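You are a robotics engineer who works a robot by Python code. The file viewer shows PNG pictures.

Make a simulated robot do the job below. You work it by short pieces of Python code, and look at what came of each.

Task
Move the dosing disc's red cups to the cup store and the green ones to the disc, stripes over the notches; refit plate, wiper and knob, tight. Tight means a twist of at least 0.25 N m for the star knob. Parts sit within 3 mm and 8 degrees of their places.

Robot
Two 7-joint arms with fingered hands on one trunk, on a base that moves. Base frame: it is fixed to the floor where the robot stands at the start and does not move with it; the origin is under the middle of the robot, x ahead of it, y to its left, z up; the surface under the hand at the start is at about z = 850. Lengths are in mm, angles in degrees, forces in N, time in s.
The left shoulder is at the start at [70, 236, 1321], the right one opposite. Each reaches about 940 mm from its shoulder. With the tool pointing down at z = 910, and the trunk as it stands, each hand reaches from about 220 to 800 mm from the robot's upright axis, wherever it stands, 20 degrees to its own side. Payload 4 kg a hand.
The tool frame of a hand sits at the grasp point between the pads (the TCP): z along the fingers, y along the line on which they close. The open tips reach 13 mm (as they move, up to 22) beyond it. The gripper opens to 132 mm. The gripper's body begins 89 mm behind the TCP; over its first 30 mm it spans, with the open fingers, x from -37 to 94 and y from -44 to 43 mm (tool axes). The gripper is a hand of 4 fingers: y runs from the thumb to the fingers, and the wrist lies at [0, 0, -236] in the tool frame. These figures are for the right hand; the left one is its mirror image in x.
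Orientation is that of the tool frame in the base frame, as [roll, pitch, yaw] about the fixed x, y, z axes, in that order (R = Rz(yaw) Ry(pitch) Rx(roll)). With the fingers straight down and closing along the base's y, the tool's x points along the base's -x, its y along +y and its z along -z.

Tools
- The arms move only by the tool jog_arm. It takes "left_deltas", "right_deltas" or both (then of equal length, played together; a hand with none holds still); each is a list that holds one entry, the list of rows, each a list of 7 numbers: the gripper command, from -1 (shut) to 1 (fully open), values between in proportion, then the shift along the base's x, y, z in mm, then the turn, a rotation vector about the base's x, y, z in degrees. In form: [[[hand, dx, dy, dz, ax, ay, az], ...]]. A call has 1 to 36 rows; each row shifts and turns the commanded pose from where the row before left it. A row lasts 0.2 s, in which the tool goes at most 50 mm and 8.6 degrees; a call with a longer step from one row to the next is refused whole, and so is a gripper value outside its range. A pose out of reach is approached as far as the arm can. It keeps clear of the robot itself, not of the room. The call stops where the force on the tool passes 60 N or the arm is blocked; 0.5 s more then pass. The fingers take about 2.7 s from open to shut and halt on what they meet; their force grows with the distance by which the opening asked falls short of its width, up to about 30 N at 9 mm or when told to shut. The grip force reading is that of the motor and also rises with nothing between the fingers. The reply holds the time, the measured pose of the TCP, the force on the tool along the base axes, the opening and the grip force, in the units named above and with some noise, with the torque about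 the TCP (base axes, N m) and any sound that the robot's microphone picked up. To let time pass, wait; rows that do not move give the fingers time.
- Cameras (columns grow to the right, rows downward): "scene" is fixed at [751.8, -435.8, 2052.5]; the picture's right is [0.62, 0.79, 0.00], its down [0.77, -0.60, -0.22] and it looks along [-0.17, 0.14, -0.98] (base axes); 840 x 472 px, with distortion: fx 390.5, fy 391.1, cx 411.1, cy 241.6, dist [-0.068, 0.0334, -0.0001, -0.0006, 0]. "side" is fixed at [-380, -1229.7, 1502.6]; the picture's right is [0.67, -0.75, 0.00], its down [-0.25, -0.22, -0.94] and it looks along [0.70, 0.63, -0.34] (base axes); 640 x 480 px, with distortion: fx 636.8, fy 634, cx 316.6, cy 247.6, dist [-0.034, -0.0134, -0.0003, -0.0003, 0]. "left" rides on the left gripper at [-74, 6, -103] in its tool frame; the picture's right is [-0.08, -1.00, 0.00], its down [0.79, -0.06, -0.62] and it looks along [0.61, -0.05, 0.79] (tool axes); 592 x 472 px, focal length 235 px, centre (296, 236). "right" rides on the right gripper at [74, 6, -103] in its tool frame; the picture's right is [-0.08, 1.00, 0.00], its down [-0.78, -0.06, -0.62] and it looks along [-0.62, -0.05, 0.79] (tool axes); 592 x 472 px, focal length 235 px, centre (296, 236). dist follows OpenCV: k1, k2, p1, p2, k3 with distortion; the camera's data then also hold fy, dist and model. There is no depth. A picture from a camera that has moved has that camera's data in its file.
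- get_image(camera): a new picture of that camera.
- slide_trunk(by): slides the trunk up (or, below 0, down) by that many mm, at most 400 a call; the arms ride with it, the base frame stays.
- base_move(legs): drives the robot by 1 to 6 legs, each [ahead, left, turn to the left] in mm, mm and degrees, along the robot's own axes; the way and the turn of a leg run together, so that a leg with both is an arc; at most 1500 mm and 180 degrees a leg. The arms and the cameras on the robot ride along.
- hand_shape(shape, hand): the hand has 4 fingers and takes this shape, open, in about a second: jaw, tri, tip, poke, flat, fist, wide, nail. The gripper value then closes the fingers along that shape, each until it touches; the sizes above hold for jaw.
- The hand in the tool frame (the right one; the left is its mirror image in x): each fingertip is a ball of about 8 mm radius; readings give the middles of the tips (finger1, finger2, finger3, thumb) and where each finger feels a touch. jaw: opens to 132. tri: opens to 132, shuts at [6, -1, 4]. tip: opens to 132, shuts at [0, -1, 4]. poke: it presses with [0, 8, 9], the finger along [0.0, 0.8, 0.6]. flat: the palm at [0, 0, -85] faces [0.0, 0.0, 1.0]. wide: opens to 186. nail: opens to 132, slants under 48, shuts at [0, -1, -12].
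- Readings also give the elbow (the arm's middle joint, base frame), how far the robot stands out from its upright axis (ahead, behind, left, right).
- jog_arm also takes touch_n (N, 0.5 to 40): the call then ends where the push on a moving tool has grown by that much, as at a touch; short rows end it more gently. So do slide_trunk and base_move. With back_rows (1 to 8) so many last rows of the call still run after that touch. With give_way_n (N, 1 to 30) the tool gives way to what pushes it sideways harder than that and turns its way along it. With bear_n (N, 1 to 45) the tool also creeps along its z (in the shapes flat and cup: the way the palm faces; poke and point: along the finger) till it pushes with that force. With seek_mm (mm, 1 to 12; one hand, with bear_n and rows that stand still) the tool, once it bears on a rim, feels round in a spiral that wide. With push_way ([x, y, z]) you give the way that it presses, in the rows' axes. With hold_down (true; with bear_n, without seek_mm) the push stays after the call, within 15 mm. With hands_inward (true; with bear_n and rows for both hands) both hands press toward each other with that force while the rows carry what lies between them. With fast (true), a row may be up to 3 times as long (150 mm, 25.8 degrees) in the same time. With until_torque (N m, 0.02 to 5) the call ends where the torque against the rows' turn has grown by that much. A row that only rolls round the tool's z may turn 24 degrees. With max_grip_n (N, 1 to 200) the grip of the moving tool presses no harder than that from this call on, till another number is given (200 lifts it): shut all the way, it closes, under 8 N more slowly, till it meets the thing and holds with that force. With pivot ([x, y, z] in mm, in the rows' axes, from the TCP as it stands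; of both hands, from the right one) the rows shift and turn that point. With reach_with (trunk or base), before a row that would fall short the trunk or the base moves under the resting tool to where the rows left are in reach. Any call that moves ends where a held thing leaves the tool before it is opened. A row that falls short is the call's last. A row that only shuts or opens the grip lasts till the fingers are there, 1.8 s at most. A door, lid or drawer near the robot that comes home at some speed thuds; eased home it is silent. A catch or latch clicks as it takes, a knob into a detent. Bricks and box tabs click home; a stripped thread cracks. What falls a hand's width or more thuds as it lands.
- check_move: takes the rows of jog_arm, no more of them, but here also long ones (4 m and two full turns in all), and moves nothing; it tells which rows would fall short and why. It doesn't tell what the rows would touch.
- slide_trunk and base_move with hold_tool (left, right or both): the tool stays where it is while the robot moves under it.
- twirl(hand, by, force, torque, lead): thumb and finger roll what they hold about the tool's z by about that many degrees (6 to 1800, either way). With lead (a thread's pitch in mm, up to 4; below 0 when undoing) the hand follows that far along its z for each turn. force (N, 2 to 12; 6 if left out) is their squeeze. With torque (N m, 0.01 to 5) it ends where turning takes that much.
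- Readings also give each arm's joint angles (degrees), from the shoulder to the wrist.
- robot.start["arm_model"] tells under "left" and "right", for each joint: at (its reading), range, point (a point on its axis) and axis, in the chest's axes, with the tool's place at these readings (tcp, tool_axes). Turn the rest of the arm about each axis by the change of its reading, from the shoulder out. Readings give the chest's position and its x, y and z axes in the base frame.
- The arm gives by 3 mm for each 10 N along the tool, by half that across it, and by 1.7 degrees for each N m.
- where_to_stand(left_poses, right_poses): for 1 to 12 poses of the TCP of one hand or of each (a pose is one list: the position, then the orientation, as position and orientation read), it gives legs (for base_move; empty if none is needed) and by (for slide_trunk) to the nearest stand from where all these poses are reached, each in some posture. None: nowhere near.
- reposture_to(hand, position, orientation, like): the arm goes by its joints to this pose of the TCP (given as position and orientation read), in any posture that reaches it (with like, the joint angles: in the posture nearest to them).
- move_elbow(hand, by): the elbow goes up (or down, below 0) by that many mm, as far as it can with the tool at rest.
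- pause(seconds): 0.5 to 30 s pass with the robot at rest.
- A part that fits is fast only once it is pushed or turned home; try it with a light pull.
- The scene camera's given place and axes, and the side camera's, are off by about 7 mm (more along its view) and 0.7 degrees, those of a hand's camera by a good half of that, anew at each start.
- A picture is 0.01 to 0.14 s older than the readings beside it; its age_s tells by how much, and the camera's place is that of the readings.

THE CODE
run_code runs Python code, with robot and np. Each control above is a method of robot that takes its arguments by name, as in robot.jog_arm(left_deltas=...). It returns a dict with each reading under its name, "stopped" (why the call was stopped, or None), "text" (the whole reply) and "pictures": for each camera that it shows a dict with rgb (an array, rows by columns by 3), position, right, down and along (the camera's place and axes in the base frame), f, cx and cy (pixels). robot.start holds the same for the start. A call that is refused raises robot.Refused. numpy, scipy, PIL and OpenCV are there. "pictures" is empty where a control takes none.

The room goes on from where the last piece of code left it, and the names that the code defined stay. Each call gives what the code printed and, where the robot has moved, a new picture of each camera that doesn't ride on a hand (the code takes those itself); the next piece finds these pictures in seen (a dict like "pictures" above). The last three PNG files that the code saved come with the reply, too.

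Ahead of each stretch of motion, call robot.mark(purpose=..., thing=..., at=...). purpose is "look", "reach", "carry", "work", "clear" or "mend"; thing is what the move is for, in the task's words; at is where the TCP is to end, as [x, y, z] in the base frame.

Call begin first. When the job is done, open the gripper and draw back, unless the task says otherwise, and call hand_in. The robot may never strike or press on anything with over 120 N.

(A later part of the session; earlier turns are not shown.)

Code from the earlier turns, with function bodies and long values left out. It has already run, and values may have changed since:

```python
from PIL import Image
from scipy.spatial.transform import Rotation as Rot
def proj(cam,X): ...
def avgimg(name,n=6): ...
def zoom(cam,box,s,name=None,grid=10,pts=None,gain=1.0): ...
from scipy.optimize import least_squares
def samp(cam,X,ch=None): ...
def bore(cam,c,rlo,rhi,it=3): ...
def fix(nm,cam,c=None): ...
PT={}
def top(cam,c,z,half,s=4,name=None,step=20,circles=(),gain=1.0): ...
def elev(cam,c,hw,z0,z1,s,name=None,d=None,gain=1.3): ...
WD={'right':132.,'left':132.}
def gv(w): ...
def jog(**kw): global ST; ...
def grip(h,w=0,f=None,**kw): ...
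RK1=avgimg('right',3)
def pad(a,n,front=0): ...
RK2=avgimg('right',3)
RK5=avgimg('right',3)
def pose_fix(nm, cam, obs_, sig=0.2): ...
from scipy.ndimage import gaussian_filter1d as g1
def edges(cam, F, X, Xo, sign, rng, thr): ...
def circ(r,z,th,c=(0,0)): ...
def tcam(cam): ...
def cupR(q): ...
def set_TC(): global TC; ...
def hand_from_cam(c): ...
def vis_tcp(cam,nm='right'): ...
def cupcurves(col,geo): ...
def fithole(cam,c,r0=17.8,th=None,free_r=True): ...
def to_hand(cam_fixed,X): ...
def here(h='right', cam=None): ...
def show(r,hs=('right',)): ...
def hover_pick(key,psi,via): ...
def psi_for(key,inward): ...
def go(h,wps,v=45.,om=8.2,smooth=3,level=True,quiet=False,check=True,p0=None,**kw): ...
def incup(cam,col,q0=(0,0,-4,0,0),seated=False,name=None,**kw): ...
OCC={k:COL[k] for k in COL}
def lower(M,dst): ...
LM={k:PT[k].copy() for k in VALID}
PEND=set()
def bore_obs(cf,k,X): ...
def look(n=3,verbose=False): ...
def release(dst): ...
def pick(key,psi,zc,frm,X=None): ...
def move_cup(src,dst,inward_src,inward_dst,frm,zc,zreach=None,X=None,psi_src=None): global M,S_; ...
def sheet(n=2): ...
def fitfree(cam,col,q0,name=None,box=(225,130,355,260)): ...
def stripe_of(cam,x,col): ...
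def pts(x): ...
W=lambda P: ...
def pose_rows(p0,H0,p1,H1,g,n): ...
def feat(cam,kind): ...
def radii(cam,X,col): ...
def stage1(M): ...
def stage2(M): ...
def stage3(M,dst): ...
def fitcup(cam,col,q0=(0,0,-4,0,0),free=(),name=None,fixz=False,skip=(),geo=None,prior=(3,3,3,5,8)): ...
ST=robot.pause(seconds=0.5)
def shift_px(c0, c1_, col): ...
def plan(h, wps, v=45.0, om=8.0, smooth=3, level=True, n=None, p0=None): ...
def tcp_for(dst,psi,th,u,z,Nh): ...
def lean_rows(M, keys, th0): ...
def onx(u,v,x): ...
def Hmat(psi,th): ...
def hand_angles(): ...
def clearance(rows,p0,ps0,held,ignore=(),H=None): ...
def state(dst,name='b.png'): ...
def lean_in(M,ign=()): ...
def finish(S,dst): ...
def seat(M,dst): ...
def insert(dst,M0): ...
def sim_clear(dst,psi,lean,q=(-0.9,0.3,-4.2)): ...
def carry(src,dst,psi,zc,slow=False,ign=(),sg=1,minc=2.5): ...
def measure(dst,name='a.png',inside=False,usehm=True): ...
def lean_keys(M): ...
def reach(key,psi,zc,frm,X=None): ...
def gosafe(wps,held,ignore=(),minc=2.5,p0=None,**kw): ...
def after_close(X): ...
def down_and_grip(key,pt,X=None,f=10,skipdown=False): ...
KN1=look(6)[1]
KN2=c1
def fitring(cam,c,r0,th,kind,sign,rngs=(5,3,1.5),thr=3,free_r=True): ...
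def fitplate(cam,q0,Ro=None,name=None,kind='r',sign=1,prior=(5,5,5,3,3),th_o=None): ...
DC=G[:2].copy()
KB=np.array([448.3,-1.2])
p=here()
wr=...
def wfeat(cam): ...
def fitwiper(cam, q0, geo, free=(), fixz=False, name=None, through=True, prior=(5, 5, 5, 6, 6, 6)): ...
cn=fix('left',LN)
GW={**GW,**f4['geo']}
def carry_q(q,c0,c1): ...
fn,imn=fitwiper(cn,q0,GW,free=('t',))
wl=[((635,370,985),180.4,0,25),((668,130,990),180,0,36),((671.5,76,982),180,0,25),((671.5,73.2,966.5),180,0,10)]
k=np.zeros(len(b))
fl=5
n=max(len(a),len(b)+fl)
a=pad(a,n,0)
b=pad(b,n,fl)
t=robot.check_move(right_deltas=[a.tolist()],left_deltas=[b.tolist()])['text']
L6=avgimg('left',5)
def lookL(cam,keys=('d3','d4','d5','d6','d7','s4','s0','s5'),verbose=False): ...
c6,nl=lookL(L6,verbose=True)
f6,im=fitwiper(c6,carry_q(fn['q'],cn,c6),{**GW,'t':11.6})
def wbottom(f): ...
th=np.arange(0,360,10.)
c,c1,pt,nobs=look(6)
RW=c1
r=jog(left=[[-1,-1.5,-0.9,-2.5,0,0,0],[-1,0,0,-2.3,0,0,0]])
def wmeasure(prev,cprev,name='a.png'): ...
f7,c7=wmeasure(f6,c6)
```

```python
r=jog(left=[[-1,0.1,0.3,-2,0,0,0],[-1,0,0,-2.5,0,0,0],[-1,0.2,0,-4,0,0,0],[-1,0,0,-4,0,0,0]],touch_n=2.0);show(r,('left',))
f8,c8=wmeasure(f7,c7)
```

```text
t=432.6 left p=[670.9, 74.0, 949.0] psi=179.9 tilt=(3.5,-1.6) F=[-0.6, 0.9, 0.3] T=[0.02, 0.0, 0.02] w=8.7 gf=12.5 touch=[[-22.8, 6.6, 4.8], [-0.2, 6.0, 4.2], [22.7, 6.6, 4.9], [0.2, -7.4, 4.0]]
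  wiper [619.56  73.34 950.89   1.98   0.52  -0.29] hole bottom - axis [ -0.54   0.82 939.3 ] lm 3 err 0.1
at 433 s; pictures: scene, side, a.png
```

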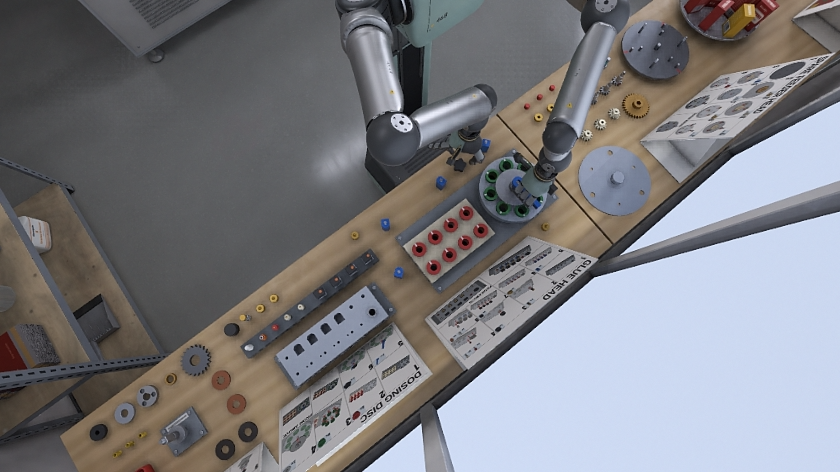

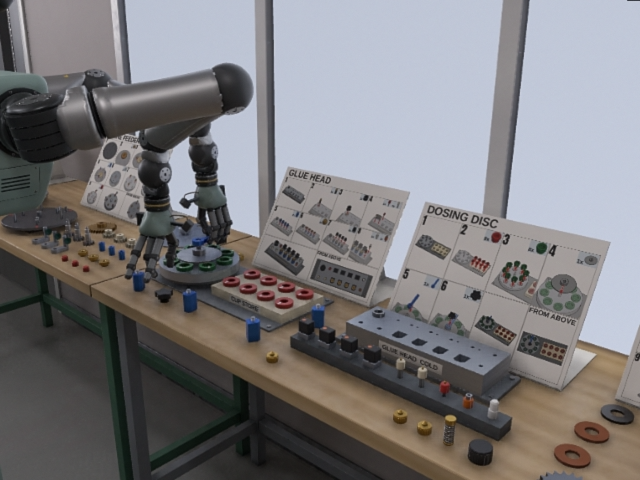

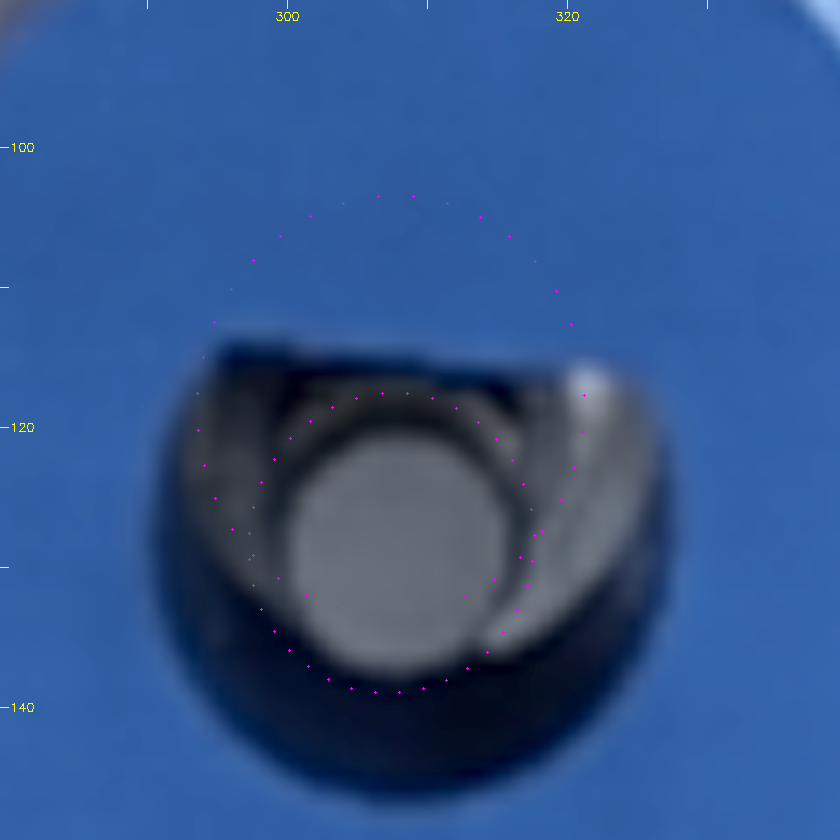

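```python
r=jog(left=[[-1,0.4,-0.6,-0.8,0,0,0],[-1,0,0,-1.7,0,0,0],[-1,0,0,-2,0,0,0],[-1,0,0,-3.5,0,0,0],[-1,0,0,-3.3,0,0,0],[-1,0,0,-1.5,0,0,0],[-1,0,0,-1.3,0,0,0]],touch_n=2.0);show(r,('left',))
f9,c9=wmeasure(f8,c8)
Dn=avgimg('side',12);elev(fix('side',Dn),(640,72),80,890,1000,7,'b.png',gain=1.5);
```

```text
t=434.8 left p=[671.7, 73.6, 935.7] psi=179.9 tilt=(3.5,-1.6) F=[1.3, 0.3, -1.3] T=[0.02, -0.04, 0.03] w=8.7 gf=12.3 touch=[[-22.8, 6.0, 4.7], [0.3, 5.7, 4.8], [23.2, 5.8, 5.7], [0.3, -8.4, 4.2]]
   >> stopped in row 7 (left hand): the force on the tool changed by as much as was asked; the commanded pose now li []
  wiper [620.28  72.87 938.37   1.28   0.7   -0.41] hole bottom - axis [  0.14   0.21 926.77] lm 3 err 0.12
at 435 s; pictures: scene, side, a.png, b.png
```

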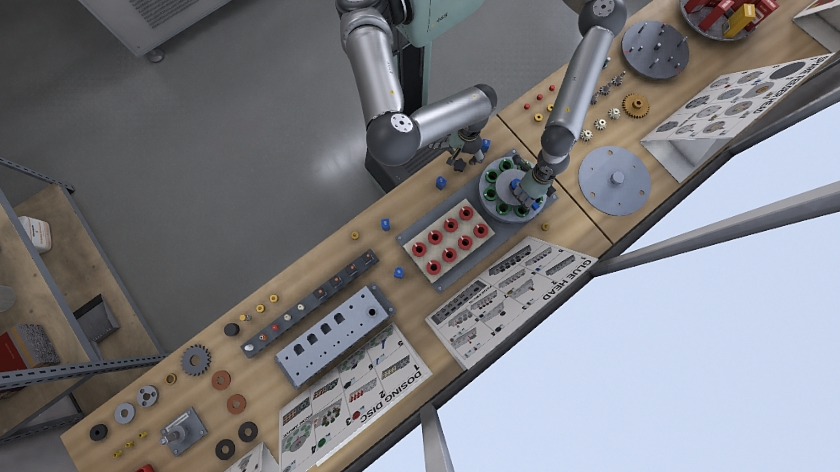

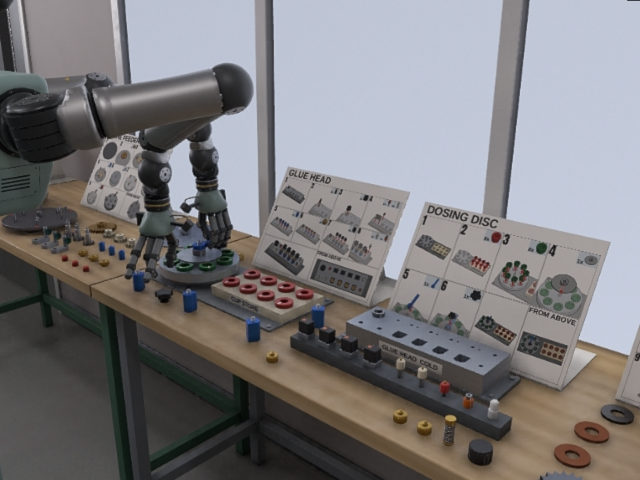

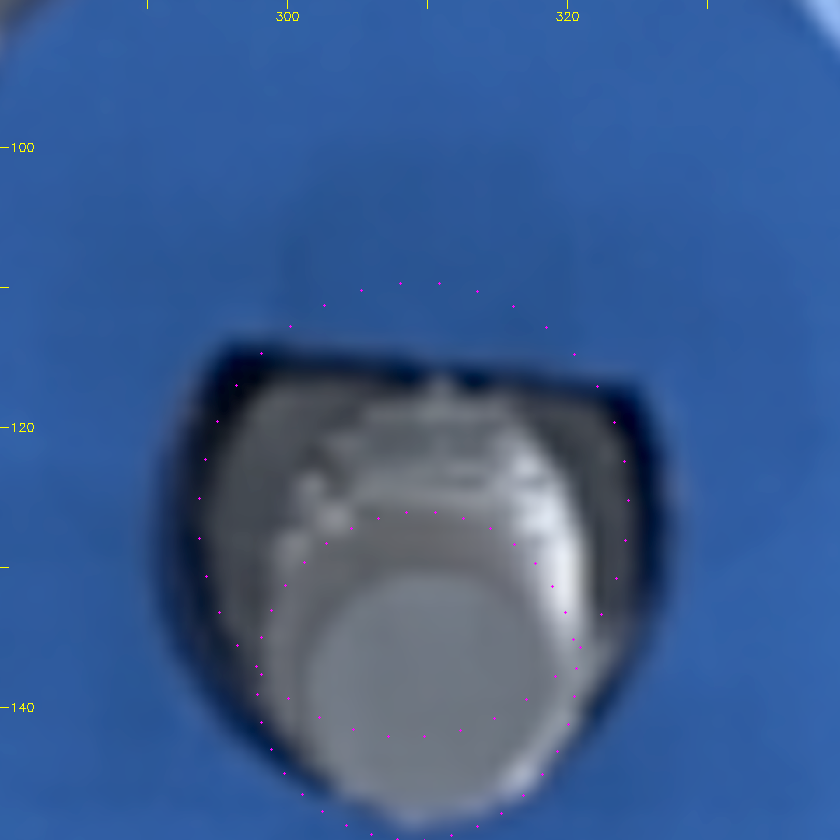

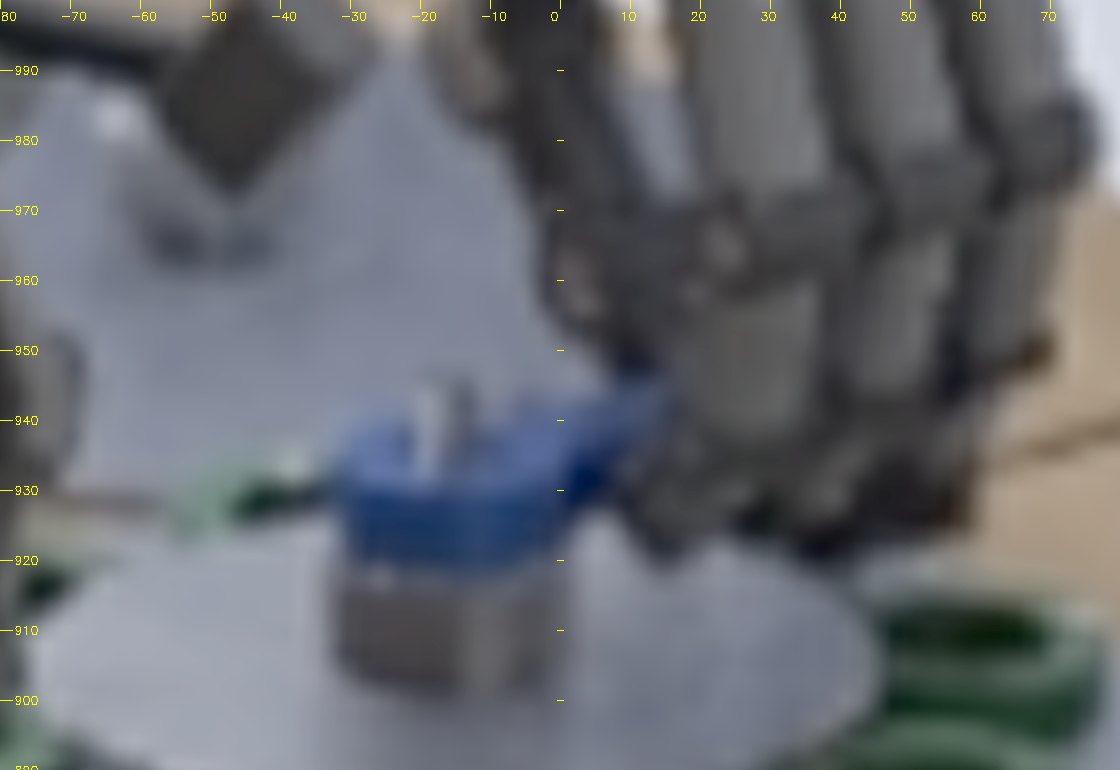

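```python
robot.mark(purpose='clear',thing='wiper',at=[630,390,985])
r=grip('left',32)
L7=avgimg('left',5);c10,nl=lookL(L7);f10,im=fitwiper(c10,f9['q'],{**GW,'t':11.6},through=False);print(f10)
def starprof(cam,c,z):
    c=np.array(c,float)
    for it in range(3):
        th=np.radians(np.arange(0,360,2.));rs=np.arange(12,28,0.1)
        X=np.zeros((len(th),len(rs),3));X[...,0]=c[0]+np.cos(th)[:,None]*rs;X[...,1]=c[1]+np.sin(th)[:,None]*rs;X[...,2]=z
        I=samp(cam,X)[...,0];g=g1(I,3,axis=1,order=1,mode='nearest');R_=[]
        for row in g:
            j=np.argmax(row);lo=max(0,j-12);hi=j+13;w=np.clip(row[lo:hi]-0.5*row[j],0,None);R_.append((rs[lo:hi]*w).sum()/w.sum())
        R_=np.array(R_)
        f=lambda x:np.hypot(R_*np.cos(th)-x[0],R_*np.sin(th)-x[1])-(x[2]+x[3]*np.cos(5*(np.arctan2(R_*np.sin(th)-x[1],R_*np.cos(th)-x[0])-x[4]))+x[5]*np.cos(10*(np.arctan2(R_*np.sin(th)-x[1],R_*np.cos(th)-x[0])-x[4])))
        s=least_squares(f,[0,0,19.4,2.9,np.radians(-86),0],loss='cauchy',f_scale=0.3);c=c+s.x[:2]
    return c.round(2),s.x[2].round(2),s.x[3].round(2),np.degrees(s.x[4]).round(1),s.x[5].round(2),np.median(np.abs(s.fun)).round(2)
for nm,k in (('KN1',KN1),('KN2',KN2),('RW',RW)):
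    for z in (874,876,878): print(nm,z,starprof(k,KB,z))
Image.fromarray(np.hstack([zoom(x,(230,160,350,280),4.2,gain=1.8) for x in (RK1,RK2,RK5)])).save('a.png')
Dn=avgimg('side',12);elev(fix('side',Dn),KB,40,840,890,12,'b.png',gain=1.6);
```

```text
t=436.4 left p=[671.4, 73.6, 935.7] psi=179.9 tilt=(3.5,-1.6) F=[-0.2, 0.4, 0.3] T=[0.03, 0.02, 0.05] w=29.7 gf=0.0 touch=None
   >>  ['right_mean force: [-0.05, -0.09, -0.07]']
{'q': array([621.13,  73.17, 939.13,  -0.07,   4.66,  -0.57]), 'geo': {}, 'n': [34, 16, 29, 12, 14, 14, 28, 8], 'err': np.float64(0.09)}
KN1 874 (array([449.49,  -1.06]), np.float64(20.28), np.float64(2.92), np.float64(-87.2), np.float64(0.0), np.float64(0.09))
KN1 876 (array([449.24,  -1.4 ]), np.float64(19.98), np.float64(2.87), np.float64(-87.2), np.float64(0.0), np.float64(0.09))
KN1 878 (array([448.99,  -1.73]), np.float64(19.68), np.float64(2.83), np.float64(-87.2), np.float64(0.0), np.float64(0.09))
KN2 874 (array([447.45,  -0.27]), np.float64(20.29), np.float64(2.94), np.float64(-87.2), np.float64(-0.02), np.float64(0.08))
KN2 876 (array([447.19,  -0.68]), np.float64(19.94), np.float64(2.89), np.float64(-87.2), np.float64(-0.02), np.float64(0.08))
KN2 878 (array([446.94,  -1.1 ]), np.float64(19.59), np.float64(2.83), np.float64(-87.2), np.float64(-0.02), np.float64(0.08))
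RW 874 (array([448.9 ,  -0.87]), np.float64(20.46), np.float64(2.89), np.float64(-87.3), np.float64(-0.04), np.float64(0.26))
RW 876 (array([449.13,  -1.78]), np.float64(20.23), np.float64(2.85), np.float64(-87.3), np.float64(-0.04), np.float64(0.25))
RW 878 (array([449.36,  -2.68]), np.float64(19.99), np.float64(2.82), np.float64(-87.3), np.float64(-0.04), np.float64(0.25))
at 436 s; pictures: scene, side, a.png, b.png
```

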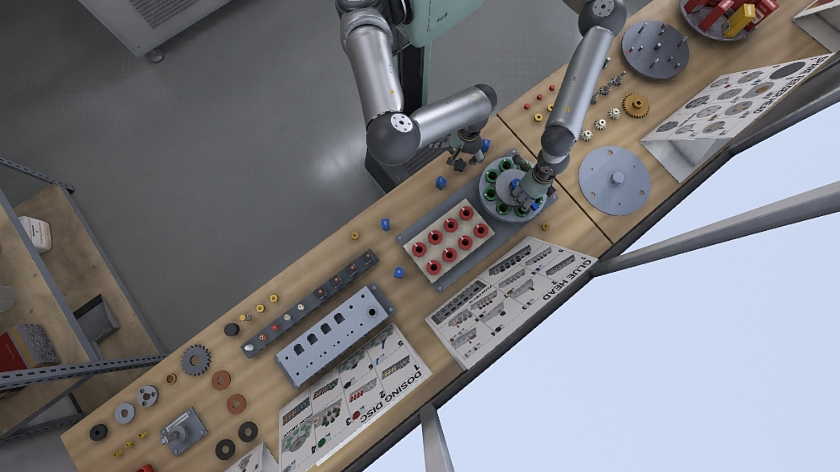

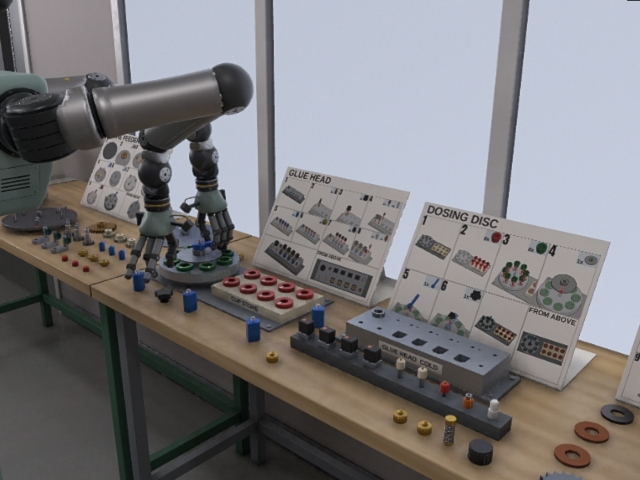

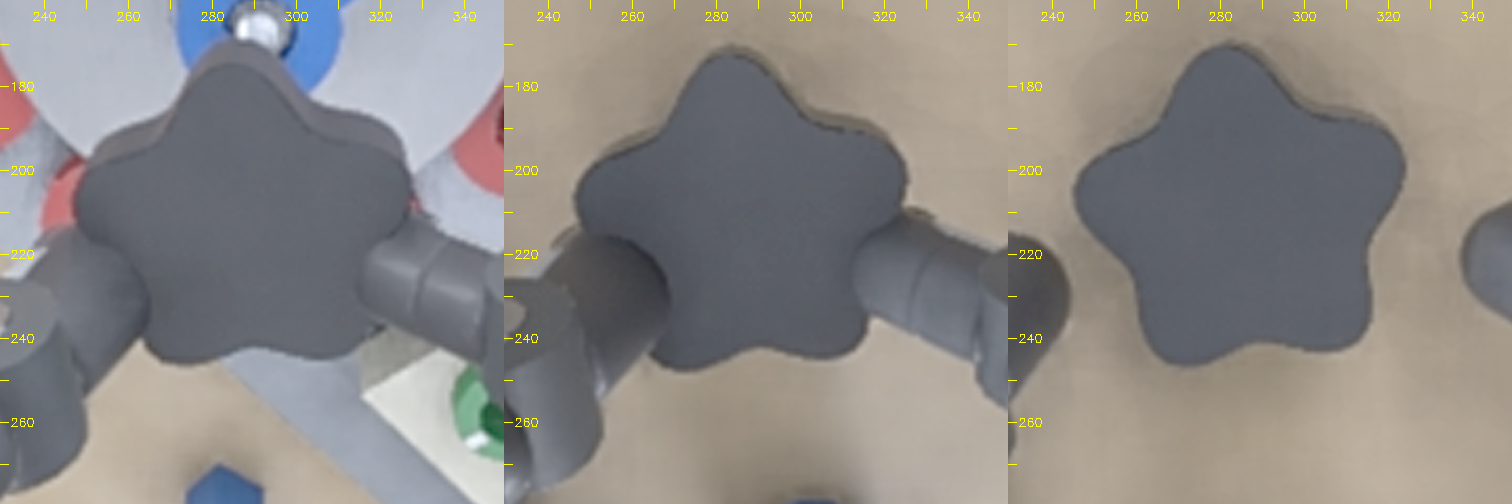

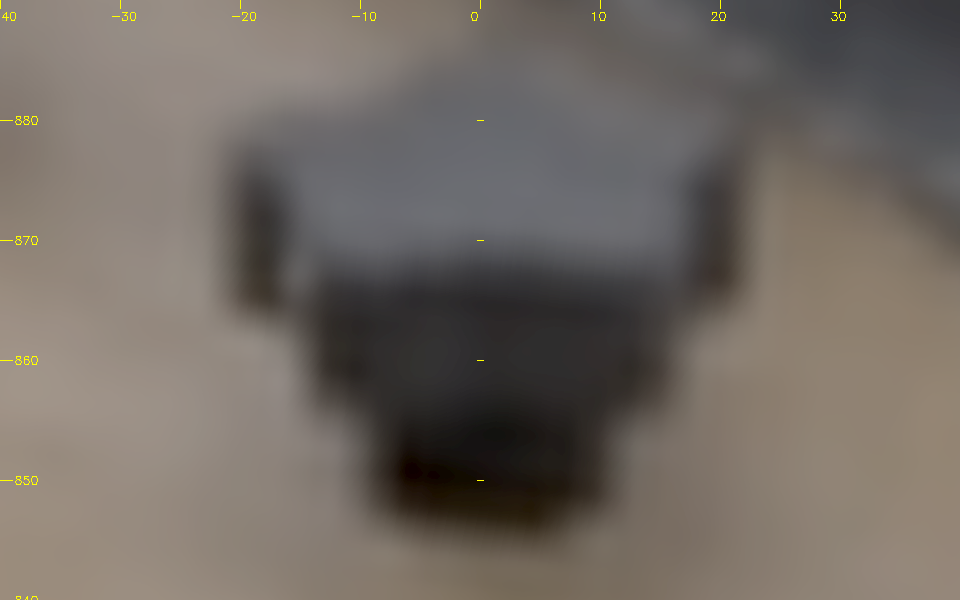

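```python
KB=np.array([449.1,-1.6]);psk=110.8;ey=np.array([-np.sin(np.radians(psk)),np.cos(np.radians(psk))]);TK=KB+3.0*ey
robot.mark(purpose='reach',thing='star knob',at=[*TK,874])
r=robot.hand_shape(shape='jaw',hand='right');ST=r;WD['right']=132;show(r);print(r['right_fingertips'])
p=here();pl=np.array(ST['left_position'])
wr=[((*TK,905),psk,72,20),((*TK,893),psk,62,12)]
wl=[((pl[0],pl[1],pl[2]+12),180,32,10),((pl[0]+2,pl[1]+2,975),180,40,25),((665,140,995),180,50,35),((630,390,990),180,60,40)]
a=plan('right',wr,p0=p);b=plan('left',wl);n=max(len(a),len(b));a=pad(a,n,0);b=pad(b,n,0)
t=robot.check_move(right_deltas=[a.tolist()],left_deltas=[b.tolist()])['text'];assert 'every row' in t,t
r=jog(right=a,left=b);show(r,('right','left'));print(r['right_fingertips'])
c,c1,pt,nobs=look(5);print(pt,nobs);KJ0=c1
Image.fromarray(c['rgb']).save('b.png');top(c1,KB,876,45,9,'a.png',step=10,gain=1.6,circles=[(*KB,22.9),(*KB,17.1)]);
```

```text
t=437.3 right p=[447.5, -0.9, 941.9] psi=111.7 tilt=(-0.0,0.1) F=[-0.7, -0.7, 0.2] T=[0.0, 0.03, 0.01] w=131.1 gf=0.0 touch=None
[[23.7, 74.4, 4.5], [0.2, 72.5, 6.0], [-22.3, 74.5, 4.6], [0.1, -72.2, 4.8]]
t=441.1 right p=[445.6, -0.0, 892.3] psi=110.8 tilt=(-0.0,0.1) F=[-0.2, -0.3, -0.8] T=[-0.01, -0.02, 0.0] w=61.7 gf=0.2 touch=None
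t=441.1 left p=[629.4, 388.7, 991.8] psi=180.0 tilt=(0.3,0.2) F=[-0.2, 0.3, 0.0] T=[-0.03, 0.03, 0.03] w=59.1 gf=0.0 touch=None
[[22.7, 39.0, 4.9], [0.4, 38.8, 6.3], [-22.9, 38.6, 5.2], [-0.5, -41.2, 3.7]]
[446.22734026  -0.97619414 892.61976052] 0
at 441 s; pictures: scene, side, b.png, a.png
```

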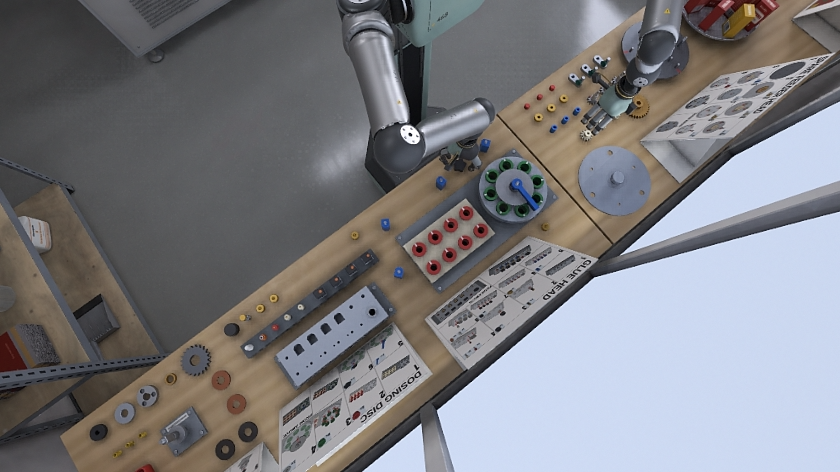

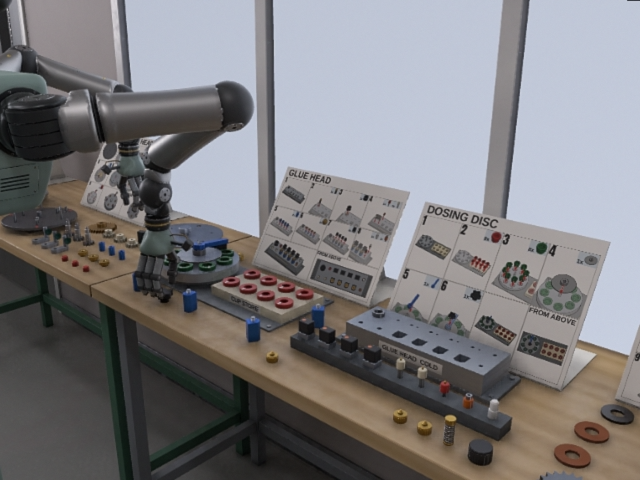

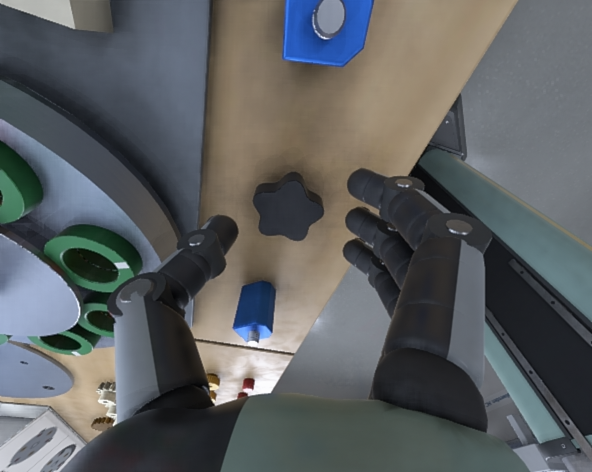

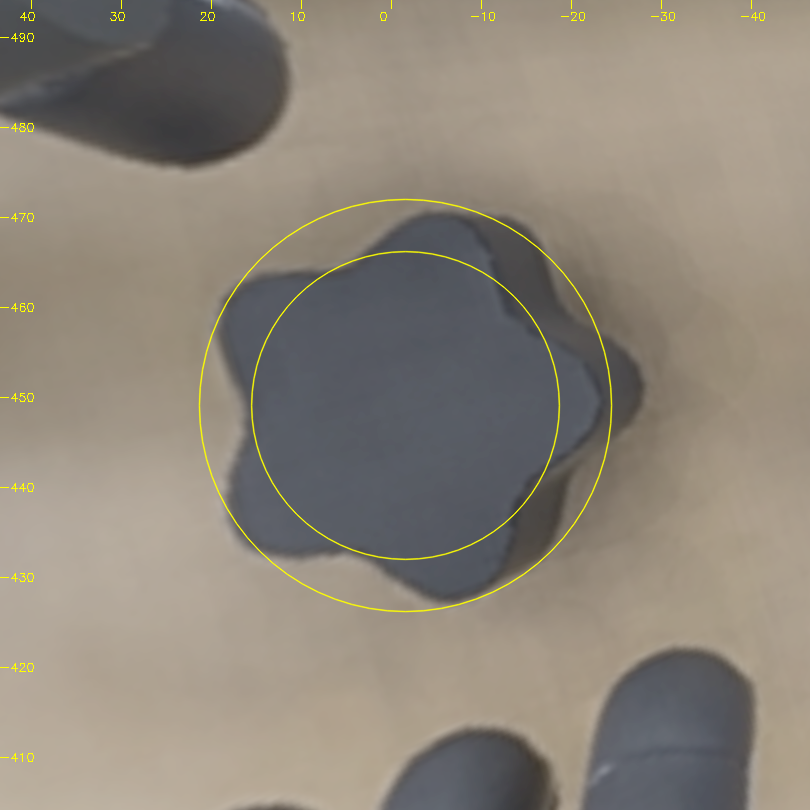

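```python
def star(th,a0,z,dr=0.,sc=1.):
    t=np.radians(th);f=lambda t,d:np.c_[(sc*(20+2.9*np.cos(5*(t-np.radians(a0))))+d)*np.cos(t),(sc*(20+2.9*np.cos(5*(t-np.radians(a0))))+d)*np.sin(t),np.full(len(t),float(z))]
    return f(t,0),(f(t,0.3),f(t+0.005,0))
def fitknob(cam,q0,name=None,prior=(4,4,3,3,3,6),far=np.arange(-64,65,3.),near=np.arange(118,243,3.),T=12.,top_near=True,rngs=(5,3,1.5,1.2),freeT=False):
    # hand frame: q = top centre, tilts about x,y, angle of a lobe
    cam=tcam(cam);q0=np.array(q0,float);x=np.r_[q0,T]
    def pts(x):
        R_=cupR(x);Tf=lambda P:R_.apply(P)+x[:3];o=[]
        for th,z,sg,thr in [(far,0,1,5),(near,-x[6],1,5)]+([(near[6:-6],0,-1,1.2)] if top_near else []):
            X,(a,b)=star(th,x[5],z);o.append((Tf(X),(Tf(a),Tf(b)),sg,thr))
        return o
    for rng in rngs:
        E=[edges(cam,feat(cam,'l'),X,Xo,sg,rng if sg>0 else min(rng,2.),thr) for X,Xo,sg,thr in pts(x)]
        def res(x): return np.r_[np.concatenate([((proj(cam,c[0])-e[0])*e[1]).sum(1)[e[2]] for c,e in zip(pts(x),E)]),(x[:6]-q0)/np.array(prior)*0.5,(x[6]-T)*(0.05 if freeT else 100)]
        s=least_squares(res,x,loss='cauchy',f_scale=0.3 if rng<3 else 1.0);x=s.x
    if name: zoom(cam,(225,150,355,285),7,name,pts=np.concatenate([proj(cam,c[0]) for c in pts(x)]),gain=1.6)
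    return dict(q=x[:6].round(2),T=x[6].round(2),n=[int(e[2].sum()) for e in E],err=np.median(np.abs(s.fun)).round(2),bottom=(cupR(x).apply([0,0,-26])+x[:3]).round(2))
fk=fitknob(c,(0,-3,-16.6,0,0,90),name='a.png',prior=(4,4,3,.1,.1,6),freeT=True);print(fk)
print(fitknob(c,fk['q'],T=fk['T']))
```

```text
{'q': array([  1.45,  -2.66, -19.34,  -0.  ,   0.03,  90.29]), 'T': np.float64(13.53), 'n': [43, 41, 30], 'err': np.float64(0.15), 'bottom': array([  1.44,  -2.66, -45.34])}
{'q': array([  1.27,  -2.65, -18.93,  -0.04,   0.71,  90.21]), 'T': np.float64(13.53), 'n': [43, 40, 30], 'err': np.float64(0.13), 'bottom': array([  0.95,  -2.67, -44.93])}
at 441 s; pictures: a.png
```

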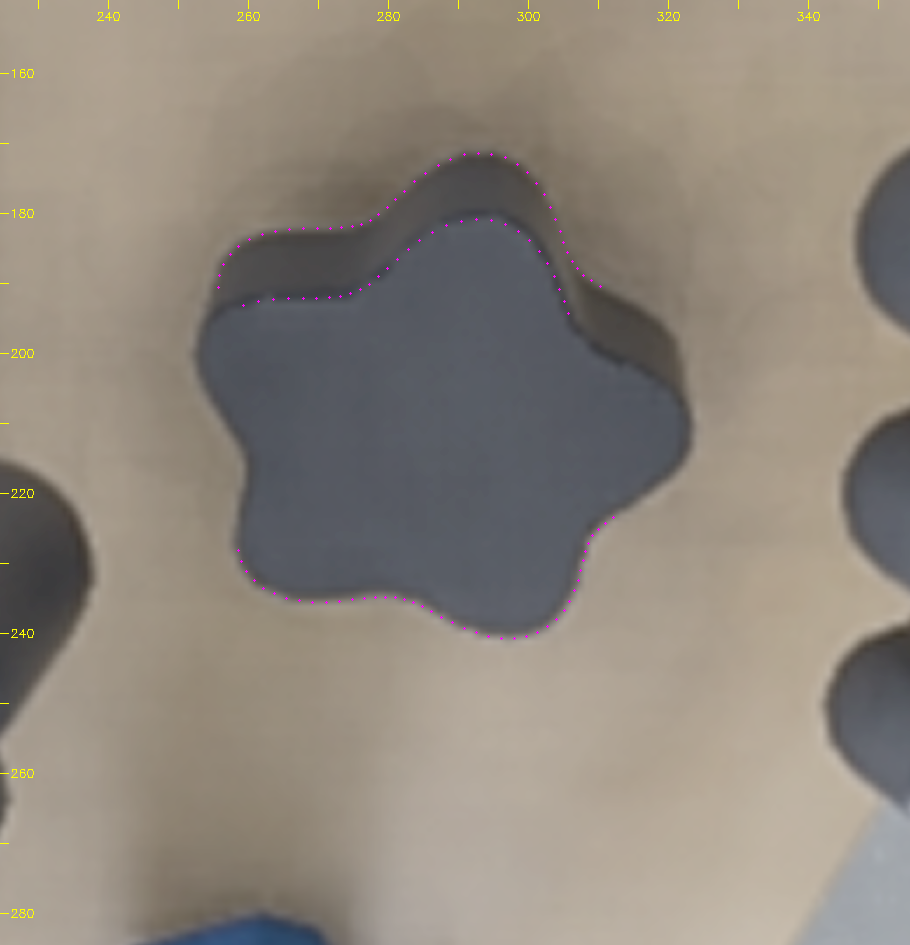

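```python
H=hand_angles()[2];d=H.apply([0.6,0.5,0]);dz=-19.0
r=jog(right=[[gv(60),*(d[:2]/2),dz*0.3,0,0,0],[gv(58),*(d[:2]/2),dz*0.3,0,0,0],[gv(56),0,0,dz*0.27,0,0,0],[gv(56),0,0,dz*0.13,0,0,0]]);show(r)
c=avgimg('right',5);KJ1=c;fk1=fitknob(c,(0,-3.2,0,0,0,90),name='a.png',prior=(4,4,3,.1,.1,6),T=13.5);print(fk1,here(),r['right_fingertips'])
```

```text
t=442.2 right p=[445.8, -1.5, 874.6] psi=110.8 tilt=(-0.1,0.1) F=[-0.4, -0.4, 0.4] T=[0.0, -0.02, 0.01] w=55.1 gf=0.1 touch=None
{'q': array([ 1.32, -3.43, -0.27,  0.01,  0.  , 90.4 ]), 'T': np.float64(13.5), 'n': [43, 41, 30], 'err': np.float64(0.15), 'bottom': array([  1.32,  -3.43, -26.27])} [444.81681473  -1.32853789 874.6161806 ] [[22.9, 36.7, 5.3], [-0.7, 36.1, 5.6], [-23.5, 35.5, 5.2], [0.6, -36.7, 2.8]]
at 442 s; pictures: scene, side, a.png
```

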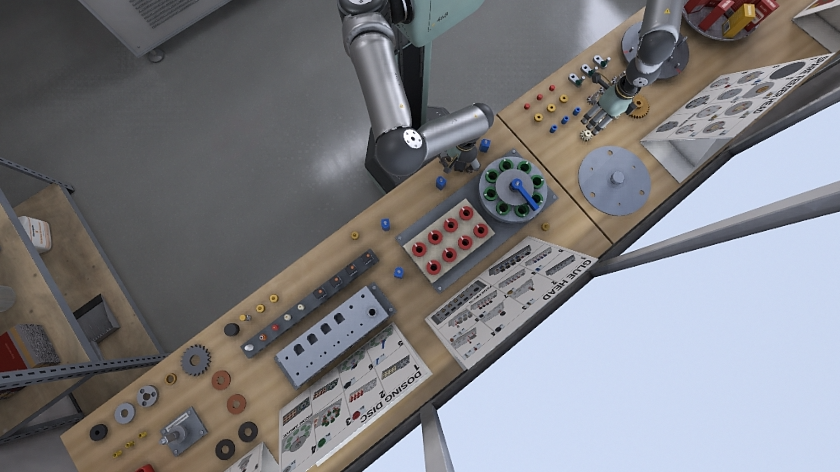

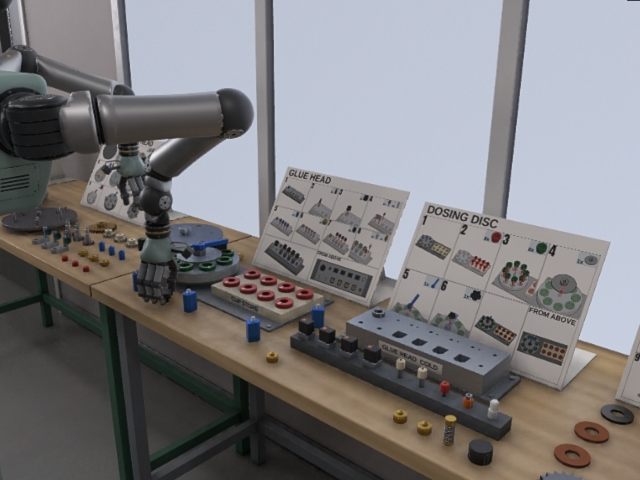

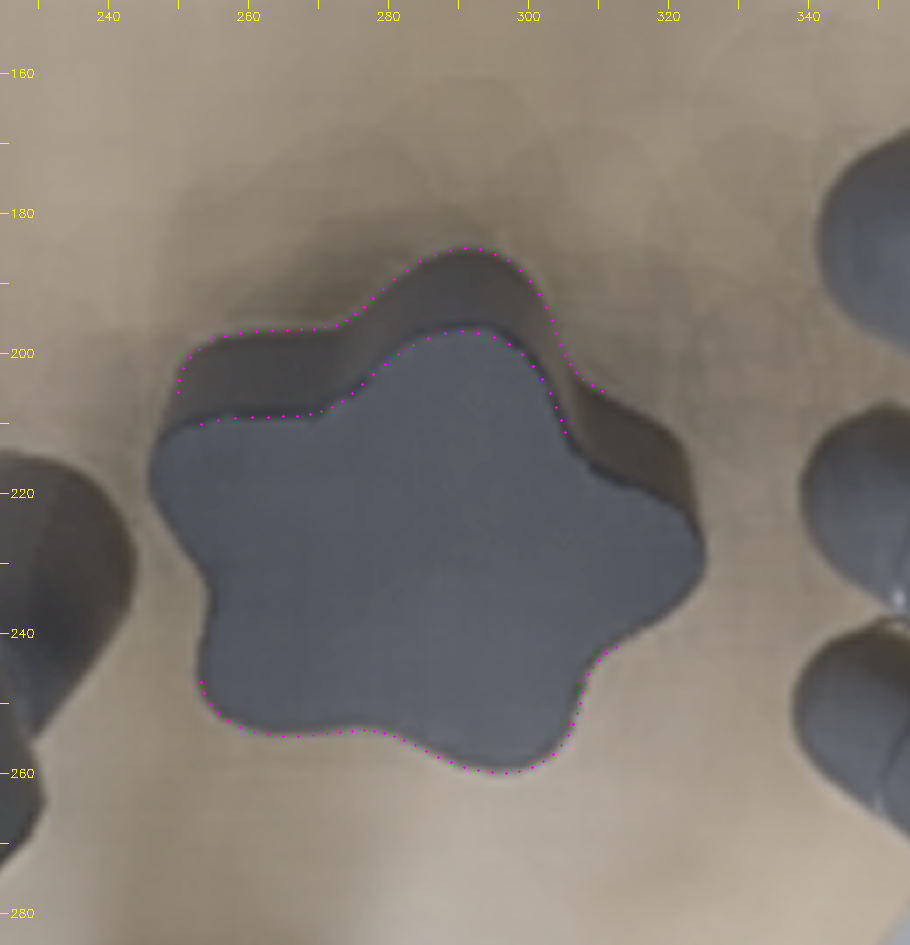

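```python
d=H.apply([0.5,0,0])
r=jog(right=[[gv(52),d[0],d[1],-1.6,0,0,0],[-1,0,0,0,0,0,0]],max_grip_n=10);show(r);print(r['right_fingertips']);WD['right']=0
c=avgimg('right',5);KJ2=c;fk2=fitknob(c,(0.5,-3.2,1.3,0,0,90),name='a.png',prior=(4,4,3,3,3,6),T=13.5,far=np.arange(-64,21,3.),near=np.arange(165,243,3.));print(fk2,here())
```

```text
t=443.9 right p=[444.4, 0.4, 872.4] psi=110.8 tilt=(-0.0,0.1) F=[-0.5, 0.2, 0.0] T=[0.04, 0.01, 0.01] w=32.0 gf=0.0 touch=[None, [0.6, 19.9, 5.6], None, [-0.8, -20.8, 3.8]]
[[22.9, 18.7, 5.3], [0.8, 26.4, 6.1], [-23.3, 18.6, 4.7], [-0.4, -29.4, 4.3]]
{'q': array([ 1.27, -3.35,  1.41, -0.29,  0.96, 91.24]), 'T': np.float64(13.5), 'n': [29, 26, 14], 'err': np.float64(0.15), 'bottom': array([  0.83,  -3.49, -24.59])} [445.16874314  -0.79546866 872.54691387]
at 444 s; pictures: scene, side, a.png
```

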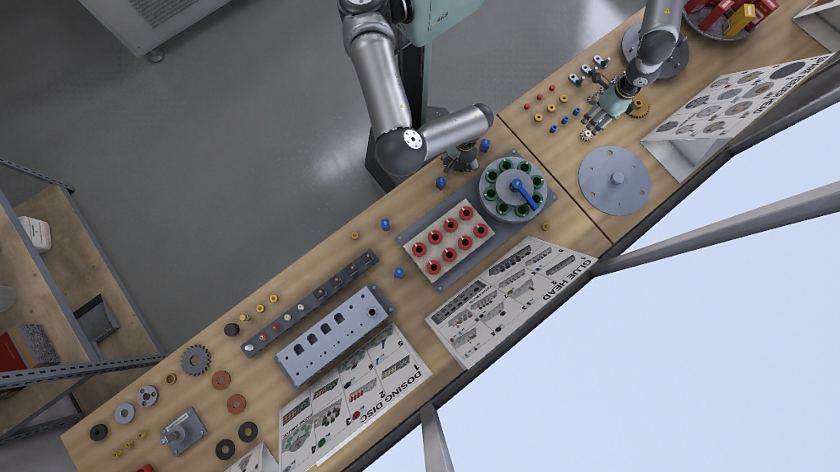

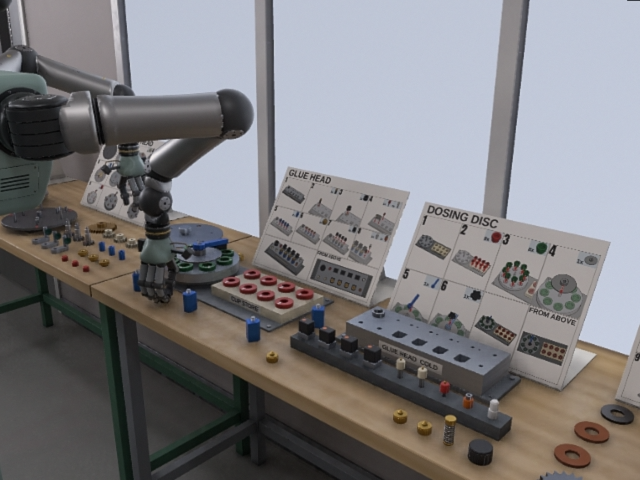

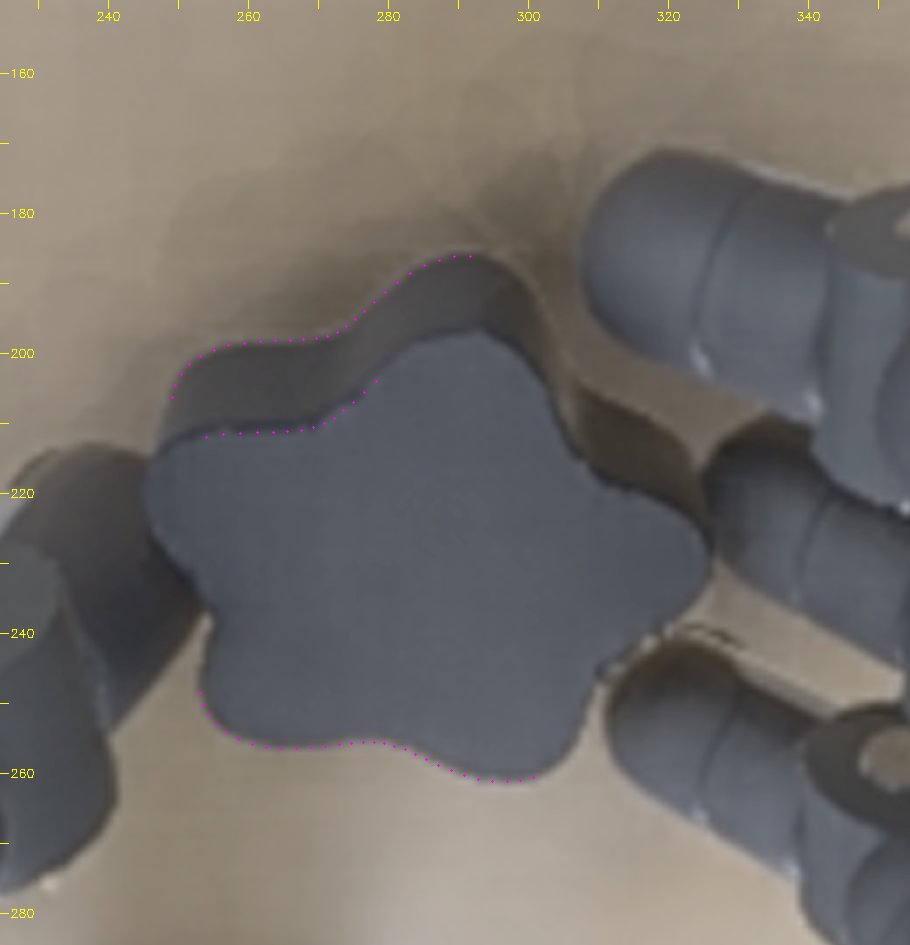

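```python
r=jog(right=[[-1,0,0,0,0,0,0]]*3);show(r);print(r['right_fingertips'])
c=avgimg('right',5);KJ2=c;fk2=fitknob(c,(0.5,-3.2,1.3,0,0,90),name='a.png',prior=(4,4,3,3,3,6),T=13.5,far=np.arange(-64,15,3.),near=np.arange(170,243,3.));print(fk2)
```

```text
t=445.0 right p=[444.6, 0.3, 872.2] psi=110.8 tilt=(-0.0,0.1) F=[-0.8, 0.0, 0.5] T=[-0.02, -0.01, 0.02] w=27.6 gf=9.7 touch=[[20.1, 6.5, 5.1], [1.3, 19.1, 4.8], [-18.8, 5.7, 4.0], [0.4, -21.1, 3.1]]
   >>  ['right_mean force: [-0.04, 0.0, 0.21]']
[[23.8, 10.8, 4.6], [-0.3, 25.2, 5.0], [-23.3, 11.1, 5.0], [0.4, -27.7, 2.4]]
{'q': array([ 1.37, -4.11,  1.79, -1.45,  0.65, 91.9 ]), 'T': np.float64(13.5), 'n': [27, 24, 13], 'err': np.float64(0.11), 'bottom': array([  1.07,  -4.77, -24.2 ])}
at 445 s; pictures: scene, side, a.png
```

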